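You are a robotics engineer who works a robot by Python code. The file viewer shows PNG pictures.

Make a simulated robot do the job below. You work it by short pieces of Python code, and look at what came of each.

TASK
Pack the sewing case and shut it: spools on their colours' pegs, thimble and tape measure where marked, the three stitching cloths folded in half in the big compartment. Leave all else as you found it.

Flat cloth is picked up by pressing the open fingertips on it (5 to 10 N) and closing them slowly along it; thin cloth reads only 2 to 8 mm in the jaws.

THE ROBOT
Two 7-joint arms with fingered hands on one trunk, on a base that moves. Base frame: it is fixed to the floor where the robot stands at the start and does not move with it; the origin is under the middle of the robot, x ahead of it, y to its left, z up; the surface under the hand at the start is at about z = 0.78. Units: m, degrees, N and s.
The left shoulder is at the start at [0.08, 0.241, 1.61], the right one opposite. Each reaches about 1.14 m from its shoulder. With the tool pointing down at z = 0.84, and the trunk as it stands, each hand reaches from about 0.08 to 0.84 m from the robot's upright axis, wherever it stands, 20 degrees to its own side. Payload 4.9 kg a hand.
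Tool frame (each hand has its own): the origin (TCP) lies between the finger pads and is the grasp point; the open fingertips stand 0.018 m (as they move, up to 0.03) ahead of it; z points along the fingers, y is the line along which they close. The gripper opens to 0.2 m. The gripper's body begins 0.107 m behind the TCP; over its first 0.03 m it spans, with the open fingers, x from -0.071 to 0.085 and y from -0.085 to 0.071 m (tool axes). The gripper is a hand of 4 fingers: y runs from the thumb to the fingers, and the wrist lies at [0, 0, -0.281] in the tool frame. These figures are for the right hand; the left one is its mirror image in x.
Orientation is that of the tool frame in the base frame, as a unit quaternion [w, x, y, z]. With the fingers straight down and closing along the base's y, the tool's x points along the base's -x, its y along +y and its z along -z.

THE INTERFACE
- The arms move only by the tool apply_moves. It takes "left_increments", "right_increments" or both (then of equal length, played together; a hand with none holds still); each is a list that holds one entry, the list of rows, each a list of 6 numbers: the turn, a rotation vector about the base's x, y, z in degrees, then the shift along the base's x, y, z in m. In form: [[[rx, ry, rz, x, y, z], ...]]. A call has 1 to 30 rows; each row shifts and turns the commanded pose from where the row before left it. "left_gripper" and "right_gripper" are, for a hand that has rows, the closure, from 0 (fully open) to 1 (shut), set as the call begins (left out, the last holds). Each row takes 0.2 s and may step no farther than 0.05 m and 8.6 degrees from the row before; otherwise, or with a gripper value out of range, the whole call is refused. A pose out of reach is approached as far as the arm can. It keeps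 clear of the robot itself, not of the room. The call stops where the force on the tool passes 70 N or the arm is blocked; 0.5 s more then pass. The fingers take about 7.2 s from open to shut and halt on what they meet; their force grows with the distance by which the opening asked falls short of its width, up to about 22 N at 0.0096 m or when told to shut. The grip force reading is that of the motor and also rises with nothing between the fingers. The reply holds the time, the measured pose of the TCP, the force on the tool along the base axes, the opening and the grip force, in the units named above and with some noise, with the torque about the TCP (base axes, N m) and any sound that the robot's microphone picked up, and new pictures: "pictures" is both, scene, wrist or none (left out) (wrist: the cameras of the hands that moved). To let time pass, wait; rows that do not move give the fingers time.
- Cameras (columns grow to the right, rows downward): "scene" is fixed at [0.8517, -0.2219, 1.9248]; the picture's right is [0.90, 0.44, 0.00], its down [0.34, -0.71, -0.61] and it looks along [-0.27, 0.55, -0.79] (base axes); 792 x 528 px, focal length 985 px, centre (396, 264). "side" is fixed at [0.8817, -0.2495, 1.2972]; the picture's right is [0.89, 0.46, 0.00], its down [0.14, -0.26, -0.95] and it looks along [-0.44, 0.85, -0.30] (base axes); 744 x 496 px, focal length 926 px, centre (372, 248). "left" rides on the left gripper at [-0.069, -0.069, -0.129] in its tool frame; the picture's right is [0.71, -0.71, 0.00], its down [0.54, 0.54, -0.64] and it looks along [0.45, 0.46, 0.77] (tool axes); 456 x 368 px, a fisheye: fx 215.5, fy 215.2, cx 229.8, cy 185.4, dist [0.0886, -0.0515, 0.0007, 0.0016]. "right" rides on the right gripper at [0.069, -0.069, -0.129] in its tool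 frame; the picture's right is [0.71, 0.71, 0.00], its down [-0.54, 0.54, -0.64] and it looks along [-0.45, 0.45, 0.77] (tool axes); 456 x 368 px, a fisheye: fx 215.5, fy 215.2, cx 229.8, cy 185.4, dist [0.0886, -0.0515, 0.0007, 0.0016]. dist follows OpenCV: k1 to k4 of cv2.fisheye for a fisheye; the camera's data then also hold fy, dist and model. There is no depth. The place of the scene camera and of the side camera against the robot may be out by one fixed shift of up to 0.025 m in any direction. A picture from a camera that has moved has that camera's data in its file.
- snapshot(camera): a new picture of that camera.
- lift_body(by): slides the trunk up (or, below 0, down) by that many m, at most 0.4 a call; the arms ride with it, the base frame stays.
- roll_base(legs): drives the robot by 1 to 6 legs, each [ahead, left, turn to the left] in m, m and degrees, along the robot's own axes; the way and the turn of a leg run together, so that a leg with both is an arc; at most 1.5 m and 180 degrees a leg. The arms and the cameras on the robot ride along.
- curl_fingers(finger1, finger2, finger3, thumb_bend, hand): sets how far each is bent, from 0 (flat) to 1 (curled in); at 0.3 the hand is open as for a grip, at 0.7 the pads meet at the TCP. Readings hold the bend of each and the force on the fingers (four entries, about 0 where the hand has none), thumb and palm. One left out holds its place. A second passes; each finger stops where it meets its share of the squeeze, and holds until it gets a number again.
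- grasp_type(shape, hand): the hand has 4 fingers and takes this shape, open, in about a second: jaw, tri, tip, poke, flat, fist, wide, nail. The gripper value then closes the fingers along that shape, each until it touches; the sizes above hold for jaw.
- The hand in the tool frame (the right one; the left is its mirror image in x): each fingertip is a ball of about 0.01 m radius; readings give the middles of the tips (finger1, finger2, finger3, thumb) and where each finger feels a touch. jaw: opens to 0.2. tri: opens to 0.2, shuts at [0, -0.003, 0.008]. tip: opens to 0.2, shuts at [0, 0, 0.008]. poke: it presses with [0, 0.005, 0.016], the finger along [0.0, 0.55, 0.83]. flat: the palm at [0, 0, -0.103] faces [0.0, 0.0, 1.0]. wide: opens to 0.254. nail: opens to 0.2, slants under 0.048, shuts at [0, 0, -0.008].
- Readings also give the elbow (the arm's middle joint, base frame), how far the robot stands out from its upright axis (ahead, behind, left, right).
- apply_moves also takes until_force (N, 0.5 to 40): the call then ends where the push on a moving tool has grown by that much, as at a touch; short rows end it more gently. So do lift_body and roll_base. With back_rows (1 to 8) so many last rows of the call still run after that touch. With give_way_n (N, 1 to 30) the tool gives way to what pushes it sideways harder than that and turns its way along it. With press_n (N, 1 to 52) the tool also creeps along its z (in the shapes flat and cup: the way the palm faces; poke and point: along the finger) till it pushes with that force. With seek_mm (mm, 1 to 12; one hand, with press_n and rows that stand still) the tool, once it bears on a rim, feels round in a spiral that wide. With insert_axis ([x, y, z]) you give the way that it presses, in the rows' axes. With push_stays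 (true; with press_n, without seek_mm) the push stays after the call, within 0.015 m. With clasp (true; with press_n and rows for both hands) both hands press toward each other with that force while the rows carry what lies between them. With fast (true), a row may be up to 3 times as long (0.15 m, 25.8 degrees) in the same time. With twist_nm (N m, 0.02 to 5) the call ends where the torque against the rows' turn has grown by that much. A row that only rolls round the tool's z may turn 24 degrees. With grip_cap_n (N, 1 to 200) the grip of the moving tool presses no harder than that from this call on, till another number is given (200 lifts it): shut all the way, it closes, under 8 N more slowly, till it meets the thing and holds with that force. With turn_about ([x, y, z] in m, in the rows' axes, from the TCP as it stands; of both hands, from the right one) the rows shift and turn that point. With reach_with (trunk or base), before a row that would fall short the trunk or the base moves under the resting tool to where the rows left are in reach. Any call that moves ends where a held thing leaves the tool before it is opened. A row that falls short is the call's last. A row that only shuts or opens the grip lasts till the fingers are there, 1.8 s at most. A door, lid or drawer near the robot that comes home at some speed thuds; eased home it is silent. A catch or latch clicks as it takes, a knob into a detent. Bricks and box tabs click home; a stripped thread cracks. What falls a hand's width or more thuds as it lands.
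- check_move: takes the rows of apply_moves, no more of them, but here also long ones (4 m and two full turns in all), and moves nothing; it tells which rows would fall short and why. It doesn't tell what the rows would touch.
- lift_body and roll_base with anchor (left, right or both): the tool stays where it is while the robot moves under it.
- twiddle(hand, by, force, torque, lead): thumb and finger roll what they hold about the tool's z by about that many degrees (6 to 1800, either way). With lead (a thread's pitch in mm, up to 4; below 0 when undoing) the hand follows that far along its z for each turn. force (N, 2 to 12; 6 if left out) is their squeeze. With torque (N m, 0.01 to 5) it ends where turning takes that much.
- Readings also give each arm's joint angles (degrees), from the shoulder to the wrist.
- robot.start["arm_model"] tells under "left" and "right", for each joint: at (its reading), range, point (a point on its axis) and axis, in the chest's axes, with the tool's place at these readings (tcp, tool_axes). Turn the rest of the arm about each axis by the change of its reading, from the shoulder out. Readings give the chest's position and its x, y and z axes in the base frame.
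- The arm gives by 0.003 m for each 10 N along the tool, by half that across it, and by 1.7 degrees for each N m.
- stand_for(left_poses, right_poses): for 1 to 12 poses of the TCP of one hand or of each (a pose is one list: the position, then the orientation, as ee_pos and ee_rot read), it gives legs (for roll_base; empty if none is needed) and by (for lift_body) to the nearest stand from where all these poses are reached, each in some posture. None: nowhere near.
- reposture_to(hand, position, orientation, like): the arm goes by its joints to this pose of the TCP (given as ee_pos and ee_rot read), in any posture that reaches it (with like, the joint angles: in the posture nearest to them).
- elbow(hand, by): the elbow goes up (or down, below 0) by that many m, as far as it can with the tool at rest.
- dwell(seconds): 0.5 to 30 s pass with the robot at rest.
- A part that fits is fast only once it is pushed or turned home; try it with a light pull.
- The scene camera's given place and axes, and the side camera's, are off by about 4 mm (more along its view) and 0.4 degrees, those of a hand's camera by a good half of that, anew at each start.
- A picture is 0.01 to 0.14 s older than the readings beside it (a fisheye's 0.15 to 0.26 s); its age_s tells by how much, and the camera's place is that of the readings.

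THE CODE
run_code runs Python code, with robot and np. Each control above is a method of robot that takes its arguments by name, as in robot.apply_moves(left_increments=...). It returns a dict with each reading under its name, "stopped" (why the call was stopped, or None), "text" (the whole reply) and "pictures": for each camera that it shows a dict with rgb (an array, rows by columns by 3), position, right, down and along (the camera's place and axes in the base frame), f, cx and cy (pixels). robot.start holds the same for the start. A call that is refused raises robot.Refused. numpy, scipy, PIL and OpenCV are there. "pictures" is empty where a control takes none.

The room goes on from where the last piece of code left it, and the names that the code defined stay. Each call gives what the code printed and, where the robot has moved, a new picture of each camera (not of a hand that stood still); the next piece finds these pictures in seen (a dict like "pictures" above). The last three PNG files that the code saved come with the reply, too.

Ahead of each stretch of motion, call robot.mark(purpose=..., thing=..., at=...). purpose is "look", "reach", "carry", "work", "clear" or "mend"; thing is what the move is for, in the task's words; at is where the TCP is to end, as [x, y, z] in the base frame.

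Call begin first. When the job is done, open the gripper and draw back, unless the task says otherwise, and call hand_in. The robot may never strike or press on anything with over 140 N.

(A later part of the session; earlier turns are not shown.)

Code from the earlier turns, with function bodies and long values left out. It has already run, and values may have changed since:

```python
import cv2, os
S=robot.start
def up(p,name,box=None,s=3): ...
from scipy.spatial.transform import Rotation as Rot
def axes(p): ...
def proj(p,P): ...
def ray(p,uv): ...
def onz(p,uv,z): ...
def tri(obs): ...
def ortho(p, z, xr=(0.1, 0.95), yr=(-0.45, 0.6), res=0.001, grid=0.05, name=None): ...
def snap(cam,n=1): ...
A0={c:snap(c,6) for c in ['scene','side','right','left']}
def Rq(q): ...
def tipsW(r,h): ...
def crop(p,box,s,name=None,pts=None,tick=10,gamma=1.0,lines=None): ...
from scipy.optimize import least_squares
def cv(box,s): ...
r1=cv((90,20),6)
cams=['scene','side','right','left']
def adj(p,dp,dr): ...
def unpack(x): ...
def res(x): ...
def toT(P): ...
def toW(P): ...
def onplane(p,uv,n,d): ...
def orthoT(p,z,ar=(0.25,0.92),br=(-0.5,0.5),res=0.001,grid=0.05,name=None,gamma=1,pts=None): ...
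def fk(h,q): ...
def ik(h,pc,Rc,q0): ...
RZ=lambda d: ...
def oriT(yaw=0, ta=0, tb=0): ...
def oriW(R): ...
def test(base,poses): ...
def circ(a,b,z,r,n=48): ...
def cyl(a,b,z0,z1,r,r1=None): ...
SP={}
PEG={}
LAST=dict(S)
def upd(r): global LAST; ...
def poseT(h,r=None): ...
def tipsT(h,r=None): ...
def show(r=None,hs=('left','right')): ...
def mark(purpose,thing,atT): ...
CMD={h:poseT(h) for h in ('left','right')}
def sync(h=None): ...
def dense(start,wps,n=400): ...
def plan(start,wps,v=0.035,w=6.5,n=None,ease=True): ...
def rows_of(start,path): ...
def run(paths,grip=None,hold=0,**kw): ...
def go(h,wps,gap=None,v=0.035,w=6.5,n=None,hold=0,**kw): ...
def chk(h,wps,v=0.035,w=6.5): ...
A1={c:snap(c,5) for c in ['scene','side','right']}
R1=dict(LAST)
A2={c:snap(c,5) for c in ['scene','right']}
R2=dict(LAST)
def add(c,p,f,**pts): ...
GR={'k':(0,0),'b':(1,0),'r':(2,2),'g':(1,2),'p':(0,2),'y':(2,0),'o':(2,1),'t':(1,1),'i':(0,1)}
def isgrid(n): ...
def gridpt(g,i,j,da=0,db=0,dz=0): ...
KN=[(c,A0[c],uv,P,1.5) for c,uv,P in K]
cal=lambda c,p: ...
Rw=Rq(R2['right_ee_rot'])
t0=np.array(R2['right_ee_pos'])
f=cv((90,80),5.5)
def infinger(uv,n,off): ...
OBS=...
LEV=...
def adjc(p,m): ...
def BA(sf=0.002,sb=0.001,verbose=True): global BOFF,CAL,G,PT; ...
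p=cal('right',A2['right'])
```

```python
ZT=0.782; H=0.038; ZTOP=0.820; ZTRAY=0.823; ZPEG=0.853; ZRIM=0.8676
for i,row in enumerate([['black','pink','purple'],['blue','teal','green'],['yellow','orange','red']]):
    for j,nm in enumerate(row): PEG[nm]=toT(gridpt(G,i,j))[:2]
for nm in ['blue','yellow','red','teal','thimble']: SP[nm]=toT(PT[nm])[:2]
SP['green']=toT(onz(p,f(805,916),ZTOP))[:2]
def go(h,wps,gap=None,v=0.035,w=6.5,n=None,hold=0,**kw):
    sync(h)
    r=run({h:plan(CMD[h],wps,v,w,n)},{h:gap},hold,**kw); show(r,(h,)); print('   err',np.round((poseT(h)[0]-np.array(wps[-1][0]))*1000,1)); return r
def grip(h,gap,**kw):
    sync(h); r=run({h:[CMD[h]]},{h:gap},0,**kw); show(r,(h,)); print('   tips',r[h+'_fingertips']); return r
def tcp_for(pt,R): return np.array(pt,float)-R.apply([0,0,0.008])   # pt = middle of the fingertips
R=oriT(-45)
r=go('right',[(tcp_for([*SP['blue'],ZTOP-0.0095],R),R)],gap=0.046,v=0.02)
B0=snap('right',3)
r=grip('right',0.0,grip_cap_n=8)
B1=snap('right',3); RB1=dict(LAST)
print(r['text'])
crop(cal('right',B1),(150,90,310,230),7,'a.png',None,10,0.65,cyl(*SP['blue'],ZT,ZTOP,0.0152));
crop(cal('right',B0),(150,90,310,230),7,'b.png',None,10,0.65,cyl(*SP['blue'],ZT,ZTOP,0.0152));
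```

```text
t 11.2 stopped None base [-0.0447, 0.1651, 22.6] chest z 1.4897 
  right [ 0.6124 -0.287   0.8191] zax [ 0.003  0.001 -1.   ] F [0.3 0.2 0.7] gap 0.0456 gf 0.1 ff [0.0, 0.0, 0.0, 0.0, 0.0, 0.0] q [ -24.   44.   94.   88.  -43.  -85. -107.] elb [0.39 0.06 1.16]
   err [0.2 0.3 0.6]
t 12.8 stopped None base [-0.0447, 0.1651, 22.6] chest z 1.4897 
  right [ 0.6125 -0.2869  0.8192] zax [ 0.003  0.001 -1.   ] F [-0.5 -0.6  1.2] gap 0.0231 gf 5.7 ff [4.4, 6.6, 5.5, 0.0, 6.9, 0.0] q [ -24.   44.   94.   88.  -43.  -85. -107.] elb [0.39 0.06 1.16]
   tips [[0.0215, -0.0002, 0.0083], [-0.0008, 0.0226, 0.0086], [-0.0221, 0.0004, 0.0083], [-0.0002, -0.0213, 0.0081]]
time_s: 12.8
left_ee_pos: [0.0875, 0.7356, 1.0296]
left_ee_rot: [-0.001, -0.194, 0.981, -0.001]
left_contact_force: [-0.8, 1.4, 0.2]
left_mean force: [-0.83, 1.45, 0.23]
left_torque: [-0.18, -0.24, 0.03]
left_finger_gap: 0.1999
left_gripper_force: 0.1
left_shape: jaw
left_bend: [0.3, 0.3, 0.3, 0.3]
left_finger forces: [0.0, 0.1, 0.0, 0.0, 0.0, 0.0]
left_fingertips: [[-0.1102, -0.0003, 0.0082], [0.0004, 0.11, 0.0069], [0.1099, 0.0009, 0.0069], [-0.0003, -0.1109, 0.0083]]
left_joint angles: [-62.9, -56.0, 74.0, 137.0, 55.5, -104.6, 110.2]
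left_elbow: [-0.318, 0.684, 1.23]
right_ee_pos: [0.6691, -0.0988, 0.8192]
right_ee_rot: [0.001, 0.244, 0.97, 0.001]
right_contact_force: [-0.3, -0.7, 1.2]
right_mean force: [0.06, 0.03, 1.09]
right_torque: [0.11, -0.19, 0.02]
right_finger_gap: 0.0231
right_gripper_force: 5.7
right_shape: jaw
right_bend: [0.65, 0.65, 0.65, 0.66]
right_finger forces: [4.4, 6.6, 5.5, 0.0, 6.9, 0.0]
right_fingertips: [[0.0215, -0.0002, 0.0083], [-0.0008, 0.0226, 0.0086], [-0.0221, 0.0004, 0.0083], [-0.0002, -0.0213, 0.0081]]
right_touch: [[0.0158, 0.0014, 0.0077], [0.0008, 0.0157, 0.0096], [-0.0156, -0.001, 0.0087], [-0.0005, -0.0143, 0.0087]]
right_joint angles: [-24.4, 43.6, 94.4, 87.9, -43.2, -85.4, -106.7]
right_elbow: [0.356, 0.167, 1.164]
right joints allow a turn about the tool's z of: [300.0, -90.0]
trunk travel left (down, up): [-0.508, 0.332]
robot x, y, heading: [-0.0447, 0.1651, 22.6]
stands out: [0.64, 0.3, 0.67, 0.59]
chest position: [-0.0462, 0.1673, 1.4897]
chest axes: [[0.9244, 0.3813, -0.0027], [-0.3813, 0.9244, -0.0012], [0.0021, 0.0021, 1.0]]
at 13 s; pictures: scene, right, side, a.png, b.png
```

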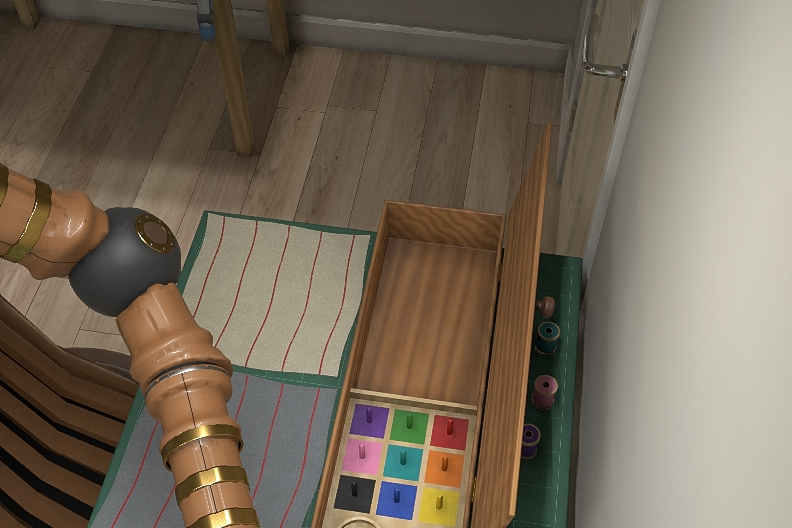

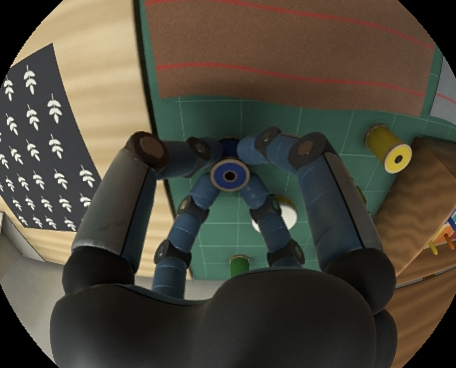

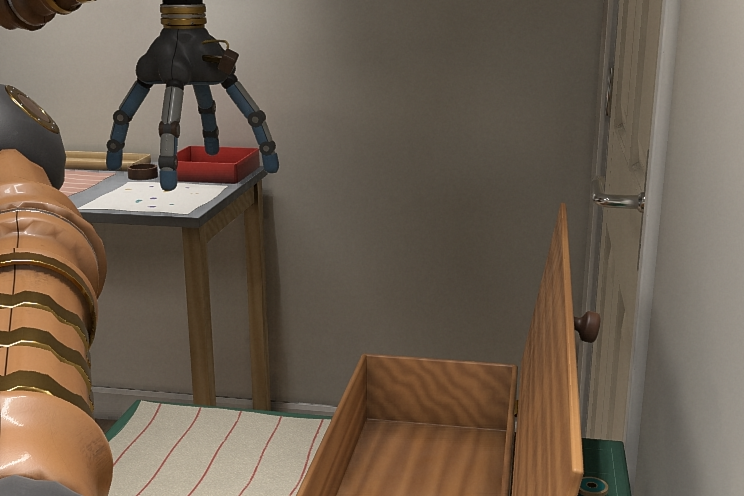

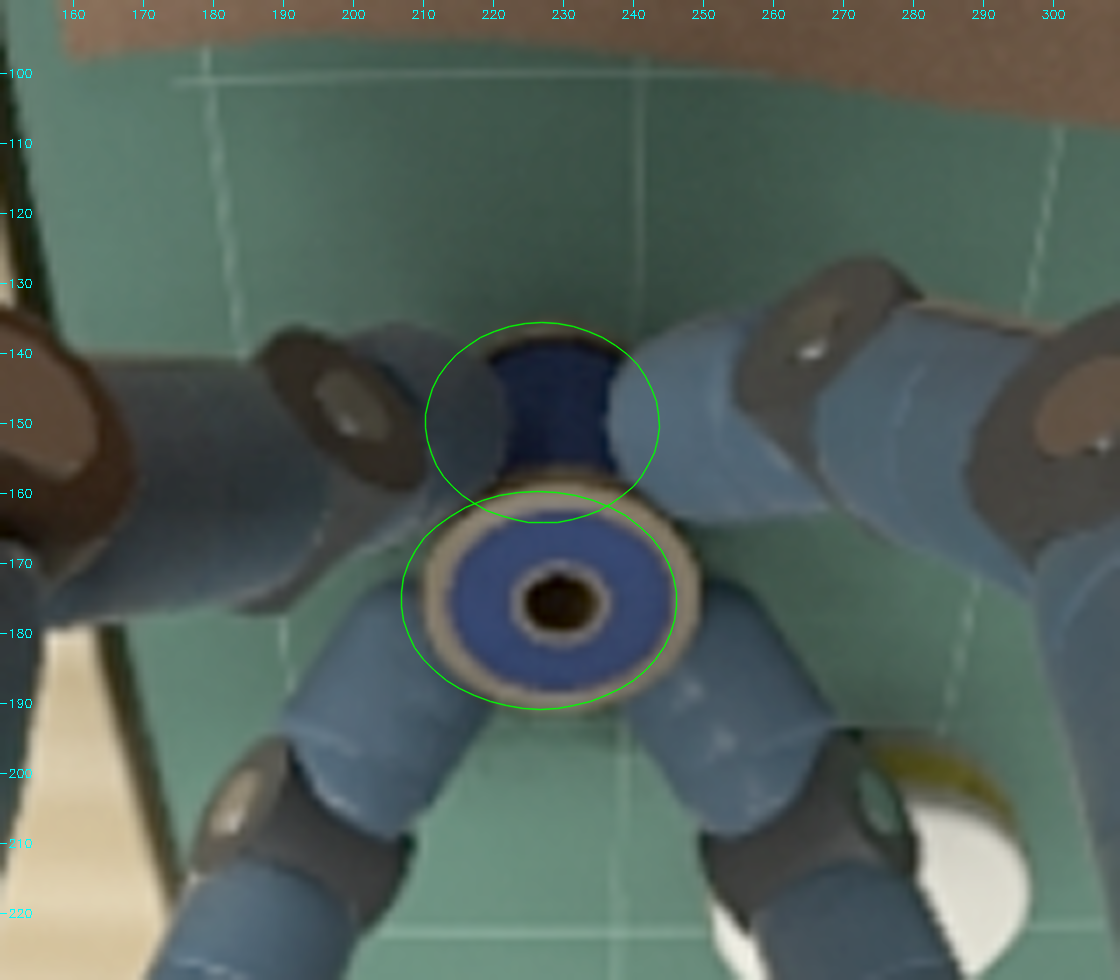

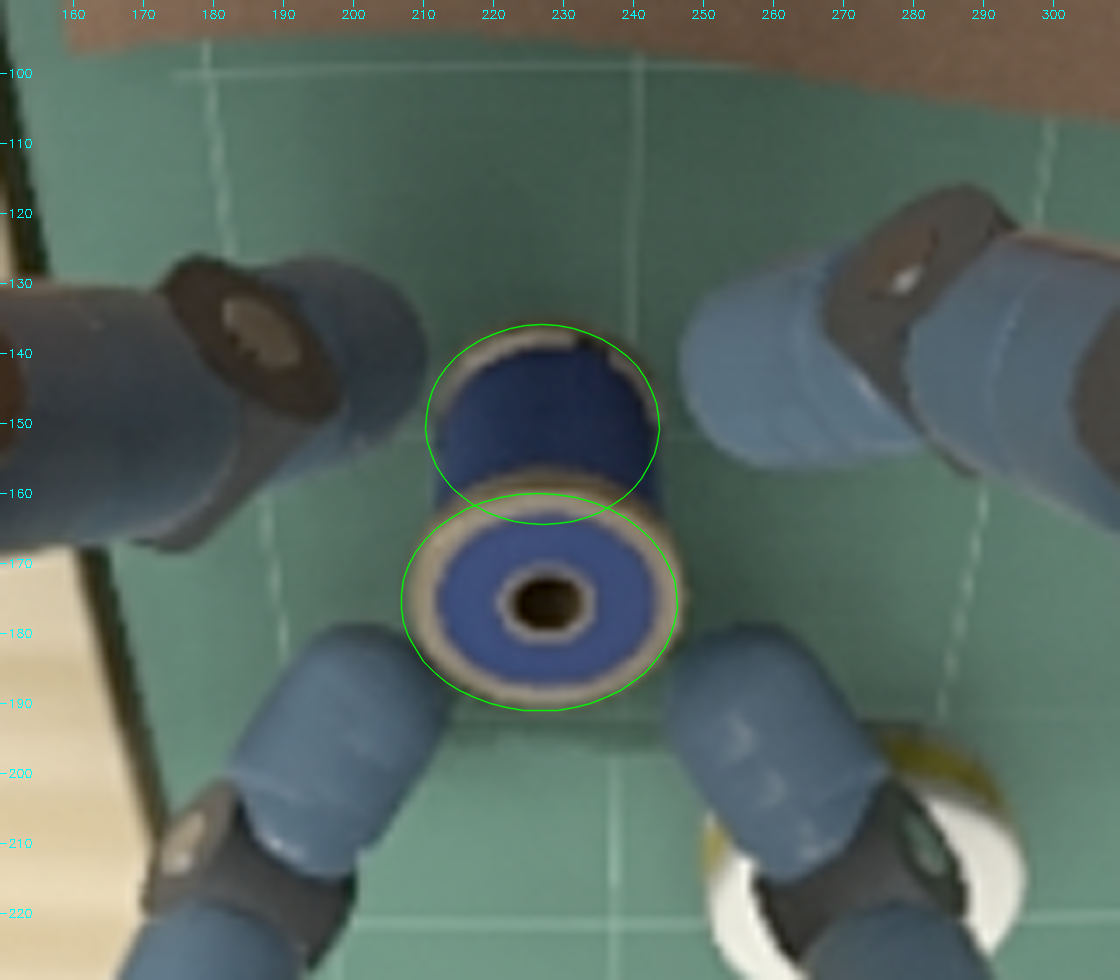

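```python
mark('carry','blue spool',[*PEG['blue'],0.87])
R=oriT(-45); pg=PEG['blue']
r=go('right',[((0.614,-0.28,0.865),R),((0.635,-0.19,0.925),R),((0.662,-0.04,0.932),R),((pg[0],pg[1]-0.0015,0.905),R)],v=0.035)
A3={c:snap(c,4) for c in ['scene','right']}; R3=dict(LAST)
def gridlines():
    L=[]
    for i in range(3):
        for j in range(3):
            s=G[4]/2; L.append([gridpt(G,i,j,x,y) for x,y in [(-s,-s),(s,-s),(s,s),(-s,s),(-s,-s)]]); L.append([gridpt(G,i,j),gridpt(G,i,j,dz=0.03)])
    return L
crop(cal('right',A3['right']),(130,70,370,250),6,'a.png',None,10,0.65,gridlines());
crop(cal('scene',A3['scene']),(300,370,520,528),6,'b.png',None,10,0.8,gridlines());
```

```text
t 15.8 stopped None base [-0.0447, 0.1651, 22.6] chest z 1.4893 
  right [0.6699 0.0061 0.9048] zax [-0.002 -0.003 -1.   ] F [-0.7  0.2  0.2] gap 0.0223 gf 5.4 ff [4.6, 6.8, 6.3, 0.0, 7.0, 0.0] q [-54.  54.  96.  95. -54. -88. -82.] elb [0.32 0.23 1.22]
   err [ 0.5 -0.1 -0.2]
at 16 s; pictures: scene, right, side, a.png, b.png
```

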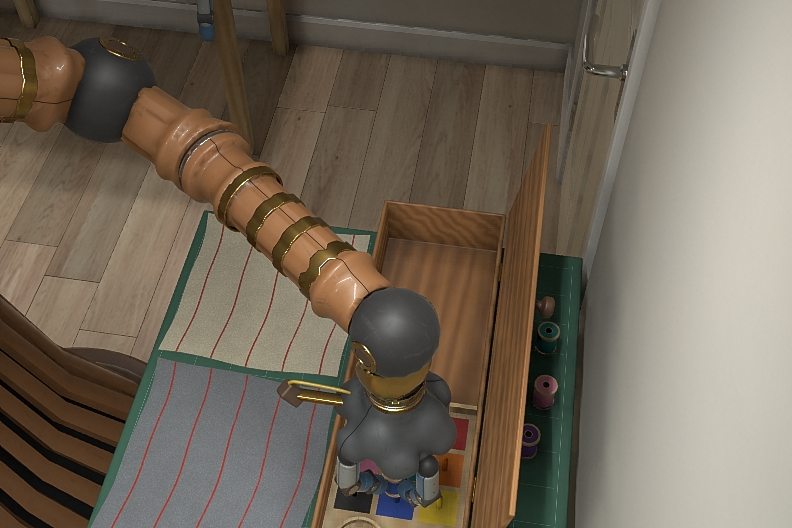

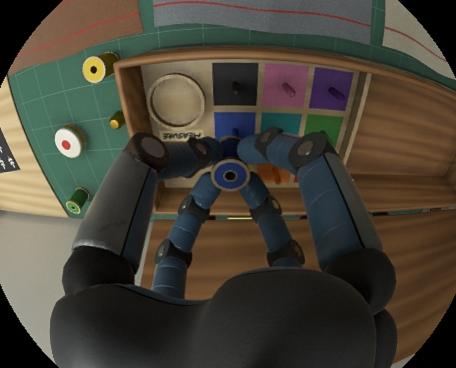

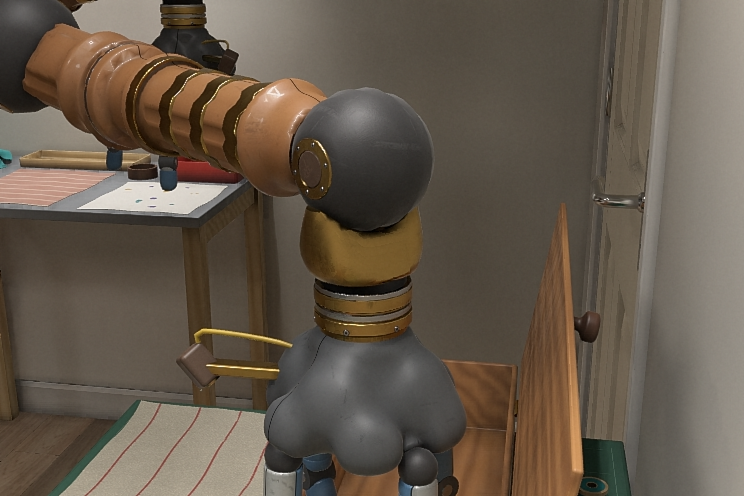

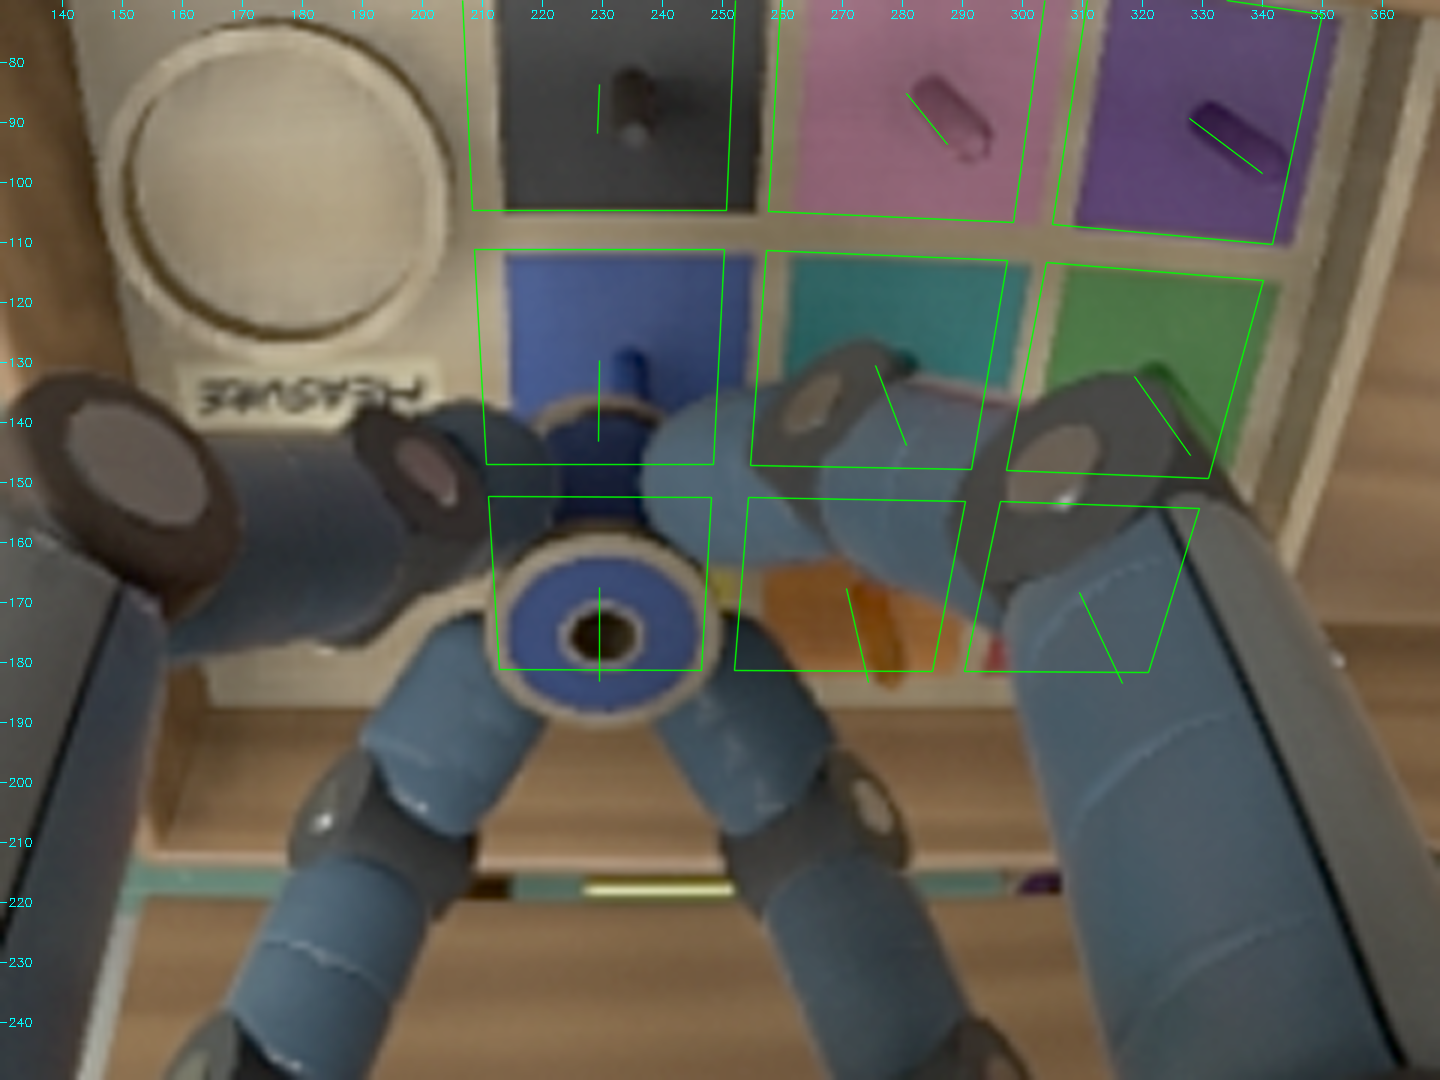

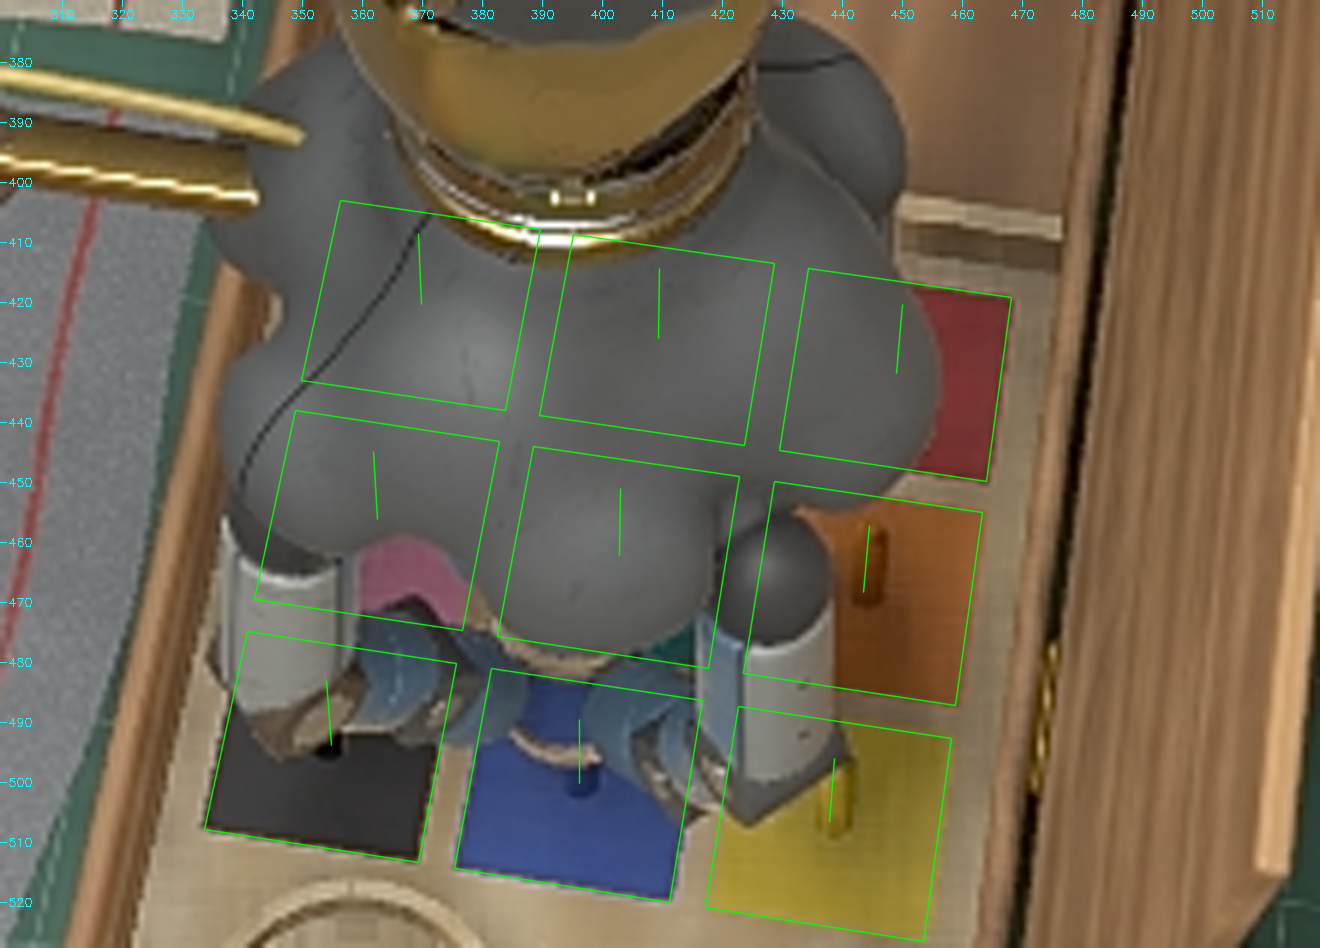

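```python
q=snap('right',3)
print(q['age_s'],A3['right']['age_s'],q['position'],A3['right']['position'],seen['right']['position'],seen['right']['age_s'])
g=lambda im:cv2.cvtColor(im,cv2.COLOR_RGB2GRAY).astype(np.float32)[60:125,140:360]
print(cv2.phaseCorrelate(g(q['rgb']),g(A3['right']['rgb'])),cv2.phaseCorrelate(g(q['rgb']),g(seen['right']['rgb'])))
for pp,rr in [(A0['right'],S),(A1['right'],R1),(A2['right'],R2),(B1,RB1),(A3['right'],R3)]:
    Rw_=Rq(rr['right_ee_rot']); print(Rw_.inv().apply(pp['position']-np.array(rr['right_ee_pos'])), np.round(Rw_.inv().apply(axes(pp)).ravel(),4))
crop(cal('right',q),(100,30,400,250),5,'a.png',None,10,0.7);
```

```text
0.252 0.252 [0.5456 0.171  1.0335] [0.5456 0.171  1.0335] [0.5456 0.171  1.0335] 0.252
((0.48485765651494717, 0.01768298871043328), 0.9968927574157714) ((0.5041423038558435, 0.006618513058505471), 0.9965203936306047)
[ 0.0696 -0.0691 -0.1287] [ 0.7066  0.7076  0.0001 -0.5423  0.5416 -0.6423 -0.4545  0.4538  0.7665]
[ 0.0698 -0.0692 -0.1287] [ 0.7066  0.7076  0.0008 -0.5412  0.5412 -0.6436 -0.4559  0.4543  0.7654]
[ 0.0699 -0.0693 -0.1287] [ 0.7056  0.7087  0.0013 -0.5417  0.5405 -0.6437 -0.4569  0.4535  0.7653]
[ 0.0698 -0.0696 -0.1287] [ 0.7056  0.7086 -0.0003 -0.5422  0.5397 -0.644  -0.4561  0.4546  0.765 ]
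[ 0.07   -0.0693 -0.1285] [ 0.7048  0.7094  0.0008 -0.5426  0.5398 -0.6436 -0.457   0.4532  0.7653]
at 16 s; pictures: a.png
```

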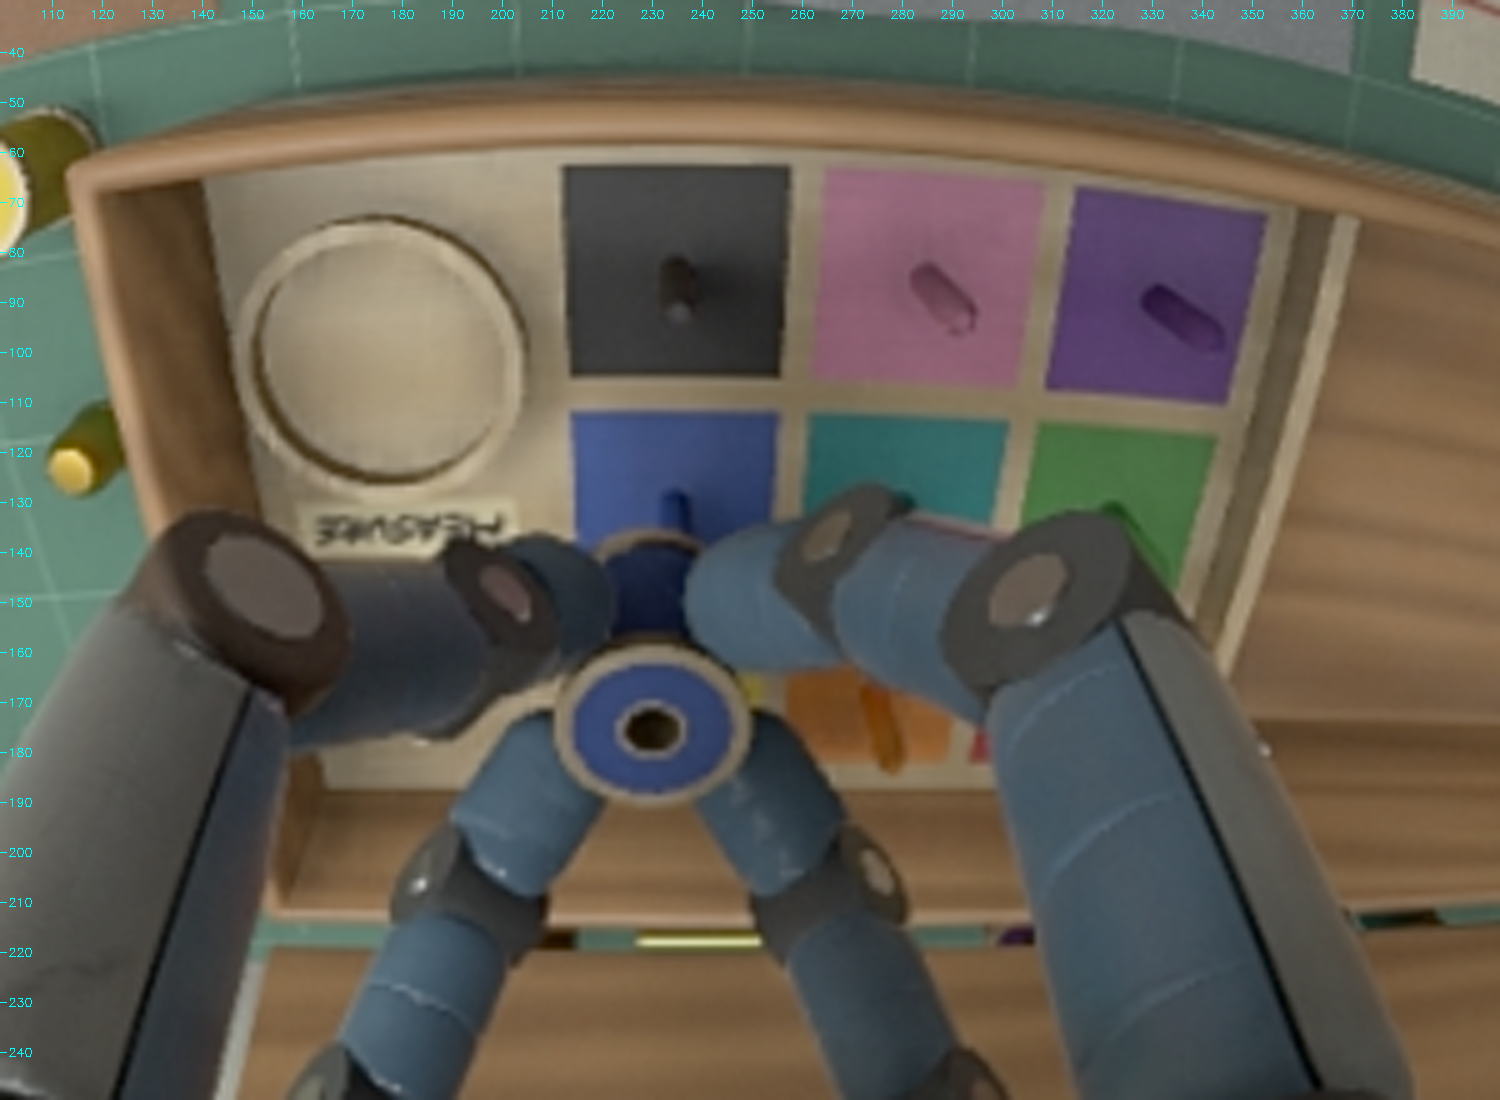

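```python
r=upd(robot.dwell(seconds=0.5)); show(r,('right',))
q2=snap('right',4); print(q2['age_s'],q2['position'])
g=lambda im:cv2.cvtColor(im,cv2.COLOR_RGB2GRAY).astype(np.float32)[60:124,140:356]
print(cv2.phaseCorrelate(g(q['rgb']),g(q2['rgb'])))
crop(cal('right',q2),(130,50,370,250),6,'a.png',None,10,0.65,gridlines());
```

```text
t 16.3 stopped None base [-0.0447, 0.1651, 22.6] chest z 1.4893 
  right [0.6699 0.0061 0.9049] zax [ 0.001 -0.003 -1.   ] F [-0.7  0.2  0.3] gap 0.0223 gf 5.6 ff [4.6, 6.8, 6.4, 0.1, 7.0, 0.1] q [-54.  54.  96.  95. -54. -88. -83.] elb [0.32 0.23 1.22]
0.26 [0.5455 0.1706 1.0336]
((-4.086241428190149, -0.3161440502093953), 0.8290292377825137)
at 16 s; pictures: scene, side, a.png
```

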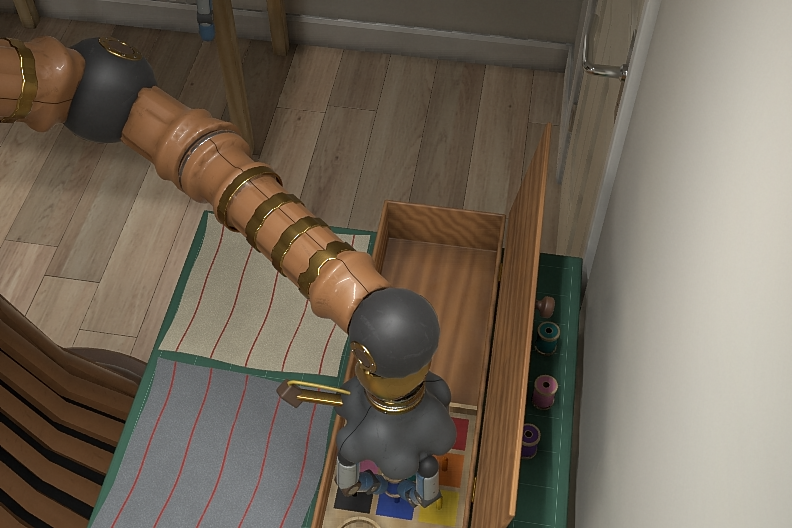

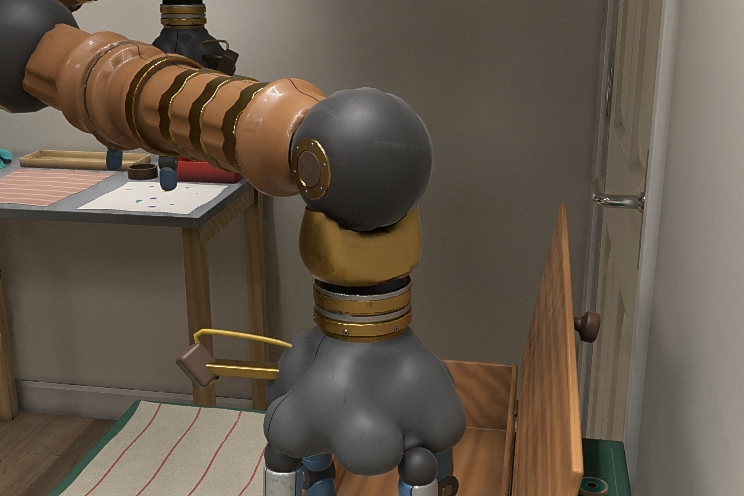

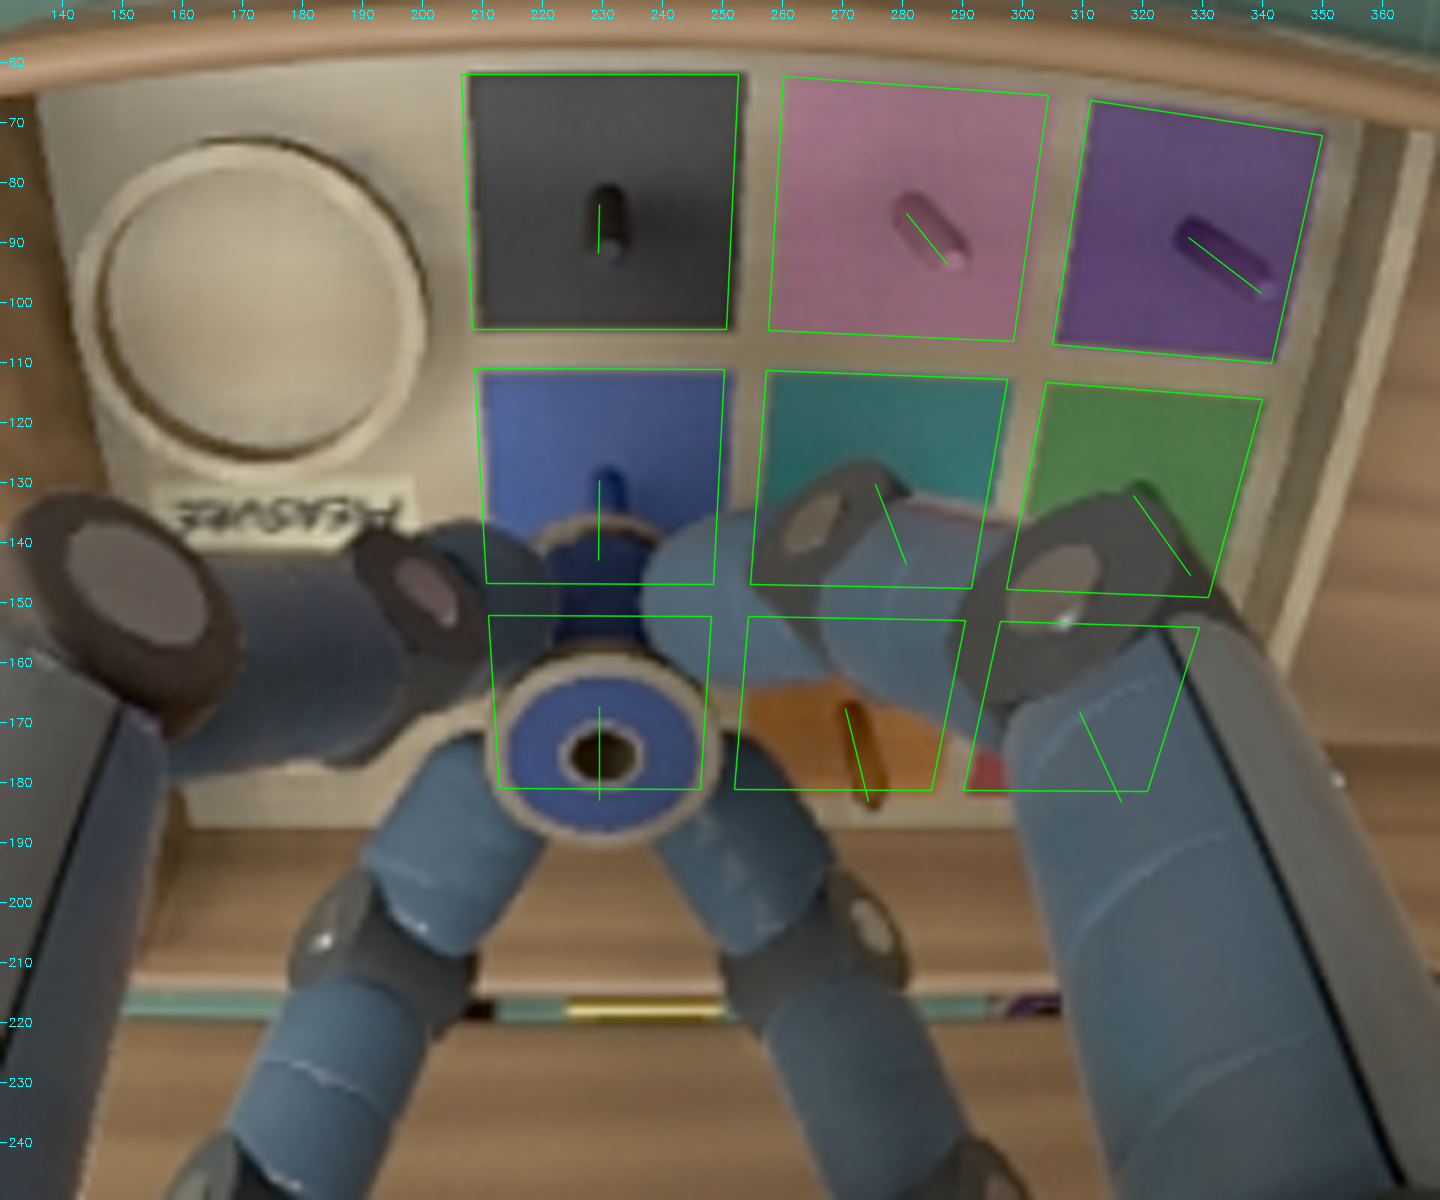

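```python
A3['right']=q2; R3=dict(LAST)
add('right',q2,cv((130,50),6),k00=(468,71),k01=(748,71),k10=(479,332),k11=(735,332),b00=(481,372),b01=(734,372),i00=(786,75),i01=(1051,96),i10=(773,332),i11=(1018,343),p00=(1092,99),p01=(1324,136),p10=(1057,346),p11=(1274,364),t00=(771,373),t01=(1011,382),g00=(1049,384),g01=(1265,401),o11=(938,793),r10=(966,794))
OBS_A2=[o for o in OBS if o[1] is A2['right']]
OBS=[o for o in OBS if o[1] is not A2['right']]
crop(q2,(50,30,200,240),6,'a.png',None,10,0.7)
crop(B1,(330,90,456,270),7,'b.png',None,10,0.7)
crop(B1,(190,220,300,300),8,'c.png',None,10,0.7);
```

```text
at 16 s; pictures: a.png, b.png, c.png
```

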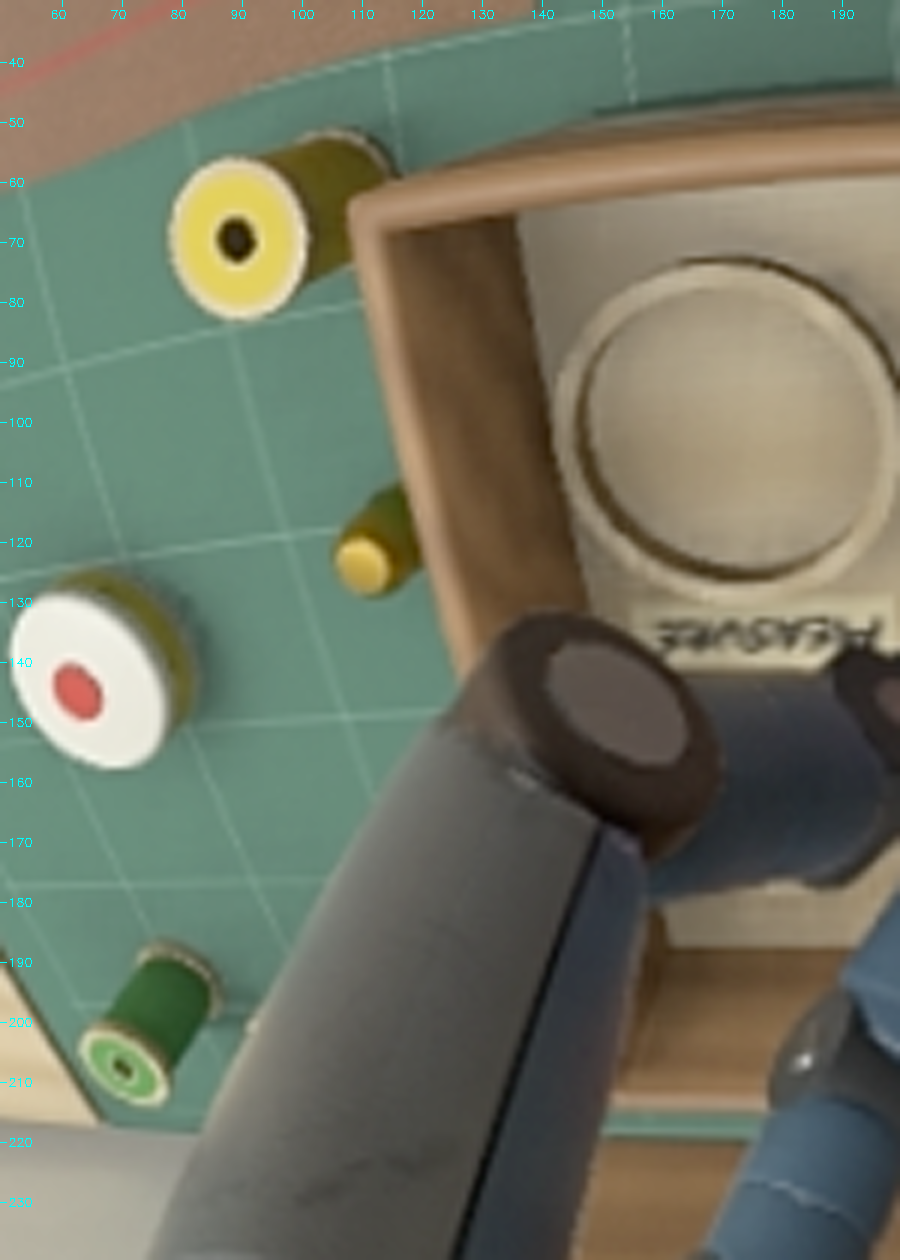

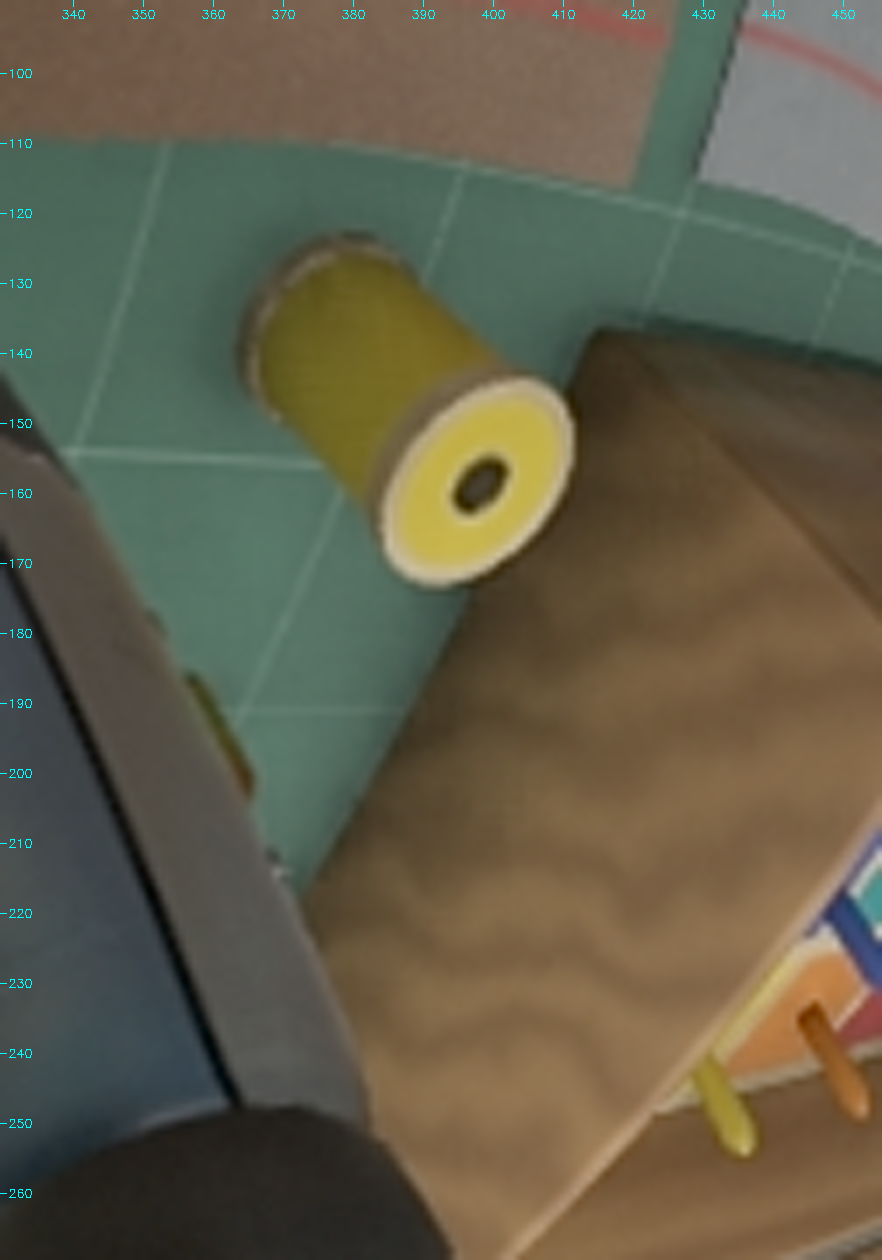

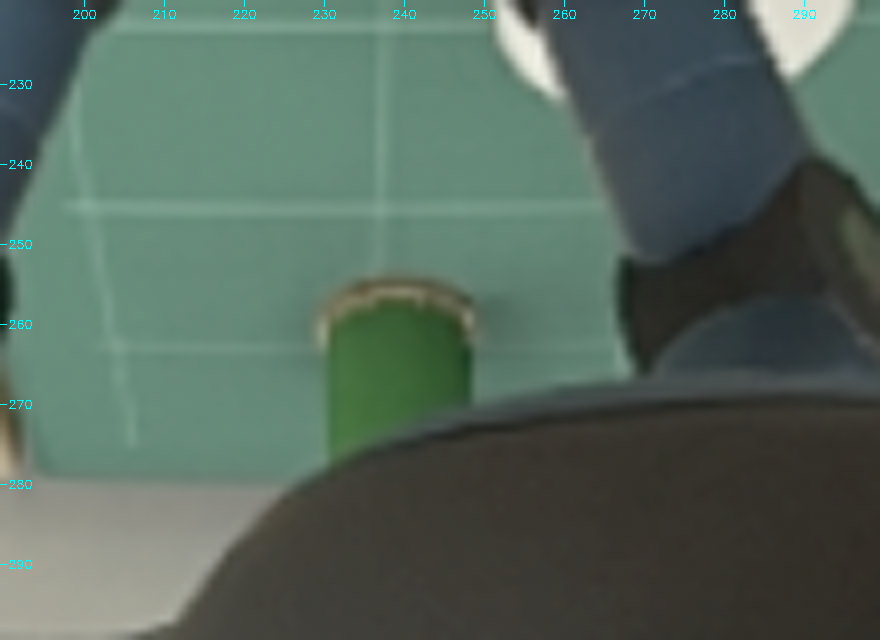

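```python
add('right',q2,cv((50,30),6),yellow=(236,239),thimble=(362,563),case00=(347,203),button=(77,691))
add('right',A0['right'],r1,button=(201,448))
add('right',B1,cv((330,90),7),yellow=(481,484),case00b=(594,327))
add('right',B1,cv((150,90),7),blueH=(560,602))
OBS=[o for o in OBS if o[2] not in('blue','blueH')]
LEV['top']=['yellow','red','teal']
BA()
p=cal('right',q2); tcp,Rt=poseT('right')
for z in [0.0,0.001,0.002,0.003]:
    print(z,toT(onz(p,cv((130,50),6)(601,755),tcp[2]+z))-tcp)
print('blue peg',toT(gridpt(G,1,0)),'tcp',tcp)
print('green',toT(onz(p,cv((50,30),6)(122,1068),0.82)))
```

```text
cost 81.58054964507278 grid [0.6712 0.0569 0.8247 0.0499 0.043  0.0005] boff [ 0.0006  0.     -0.0008]
  scene [ -2.75  14.71 -12.44  -0.11  -0.23  -0.18  -0.01  -0.03  -0.01]
  side [ -3.3    5.19 -10.52  -0.18   0.07   0.28   0.01   0.04  -0.02]
  right [ 0.06  1.97 -4.34 -0.01  0.08 -0.09  0.2  -0.16 -0.01]
  left [-1.68  0.78  1.88 -0.14 -0.07 -0.11  0.01  0.22 -0.26]
  out scene p00 [ 0.9799 -0.033 ]
  out right g10 [-0.534   0.9638]
{'table': 0.7829, 'rim': 0.8676, 'top': 0.8213}
button [ 0.6911 -0.2369  0.8035]
case00 [ 0.5865 -0.0918  0.867 ]
case00b [ 0.5871 -0.0905  0.7832]
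case01 [0.584  0.4351 0.8675]
case10 [ 0.7593 -0.0906  0.8676]
case11 [0.7564 0.4353 0.8681]
cream00 [0.3102 0.1892 0.7827]
cream11 [0.561 0.436 0.783]
gray01 [0.3134 0.1776 0.783 ]
knob [0.8183 0.1749 1.0236]
lidfar [0.7951 0.4362 1.053 ]
lidnear [ 0.7968 -0.0895  1.0522]
red [ 0.7821 -0.142   0.8214]
tab01 [0.3034 0.443  0.783 ]
tab11 [0.8758 0.444  0.7826]
teal [0.8329 0.2815 0.8214]
thimble [ 0.6657 -0.1427  0.805 ]
yellow [ 0.5931 -0.1423  0.8212]
0.0 [0.0021 0.0004 0.    ]
0.001 [0.0014 0.0004 0.001 ]
0.002 [0.0006 0.0004 0.002 ]
0.003 [-0.0002  0.0004  0.003 ]
blue peg [0.6713 0.0069 0.8247] tcp [0.6699 0.0061 0.9049]
green [ 0.8049 -0.2723  0.82  ]
at 16 s; pictures: none, as the robot has not moved
```

```python
ZT=0.783; ZTOP=0.8213; ZTRAY=0.8245; ZPEG=0.854
def setpegs():
    for i,row in enumerate([['black','pink','purple'],['blue','teal','green'],['yellow','orange','red']]):
        for j,nm in enumerate(row): PEG[nm]=toT(gridpt(G,i,j))[:2]
setpegs()
for nm in ['yellow','red','teal','thimble']: SP[nm]=toT(PT[nm])[:2]
SP['green']=np.array([0.803,-0.272])
R=oriT(-45)
r=go('right',[((0.6707,0.0066,0.895),R),((0.6707,0.0066,0.8625),R)],v=0.005,until_force=5,hold=1)
print(r['right_touch'])
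```

```text
t 18.7 stopped None base [-0.0447, 0.1651, 22.6] chest z 1.4893 
  right [0.6708 0.0066 0.8622] zax [ 0.001 -0.003 -1.   ] F [ 0.7 -0.6  0.9] gap 0.0223 gf 5.3 ff [4.6, 7.1, 6.6, 0.1, 7.0, 0.0] q [-53.  51.  97.  90. -51. -85. -80.] elb [0.32 0.22 1.21]
   err [ 0.1  0.  -0.3]
[[0.0154, 0.0009, 0.0081], [0.0015, 0.0153, 0.0086], [-0.015, -0.0007, 0.0089], [-0.0006, -0.0137, 0.0087]]
at 19 s; pictures: scene, right, side
```

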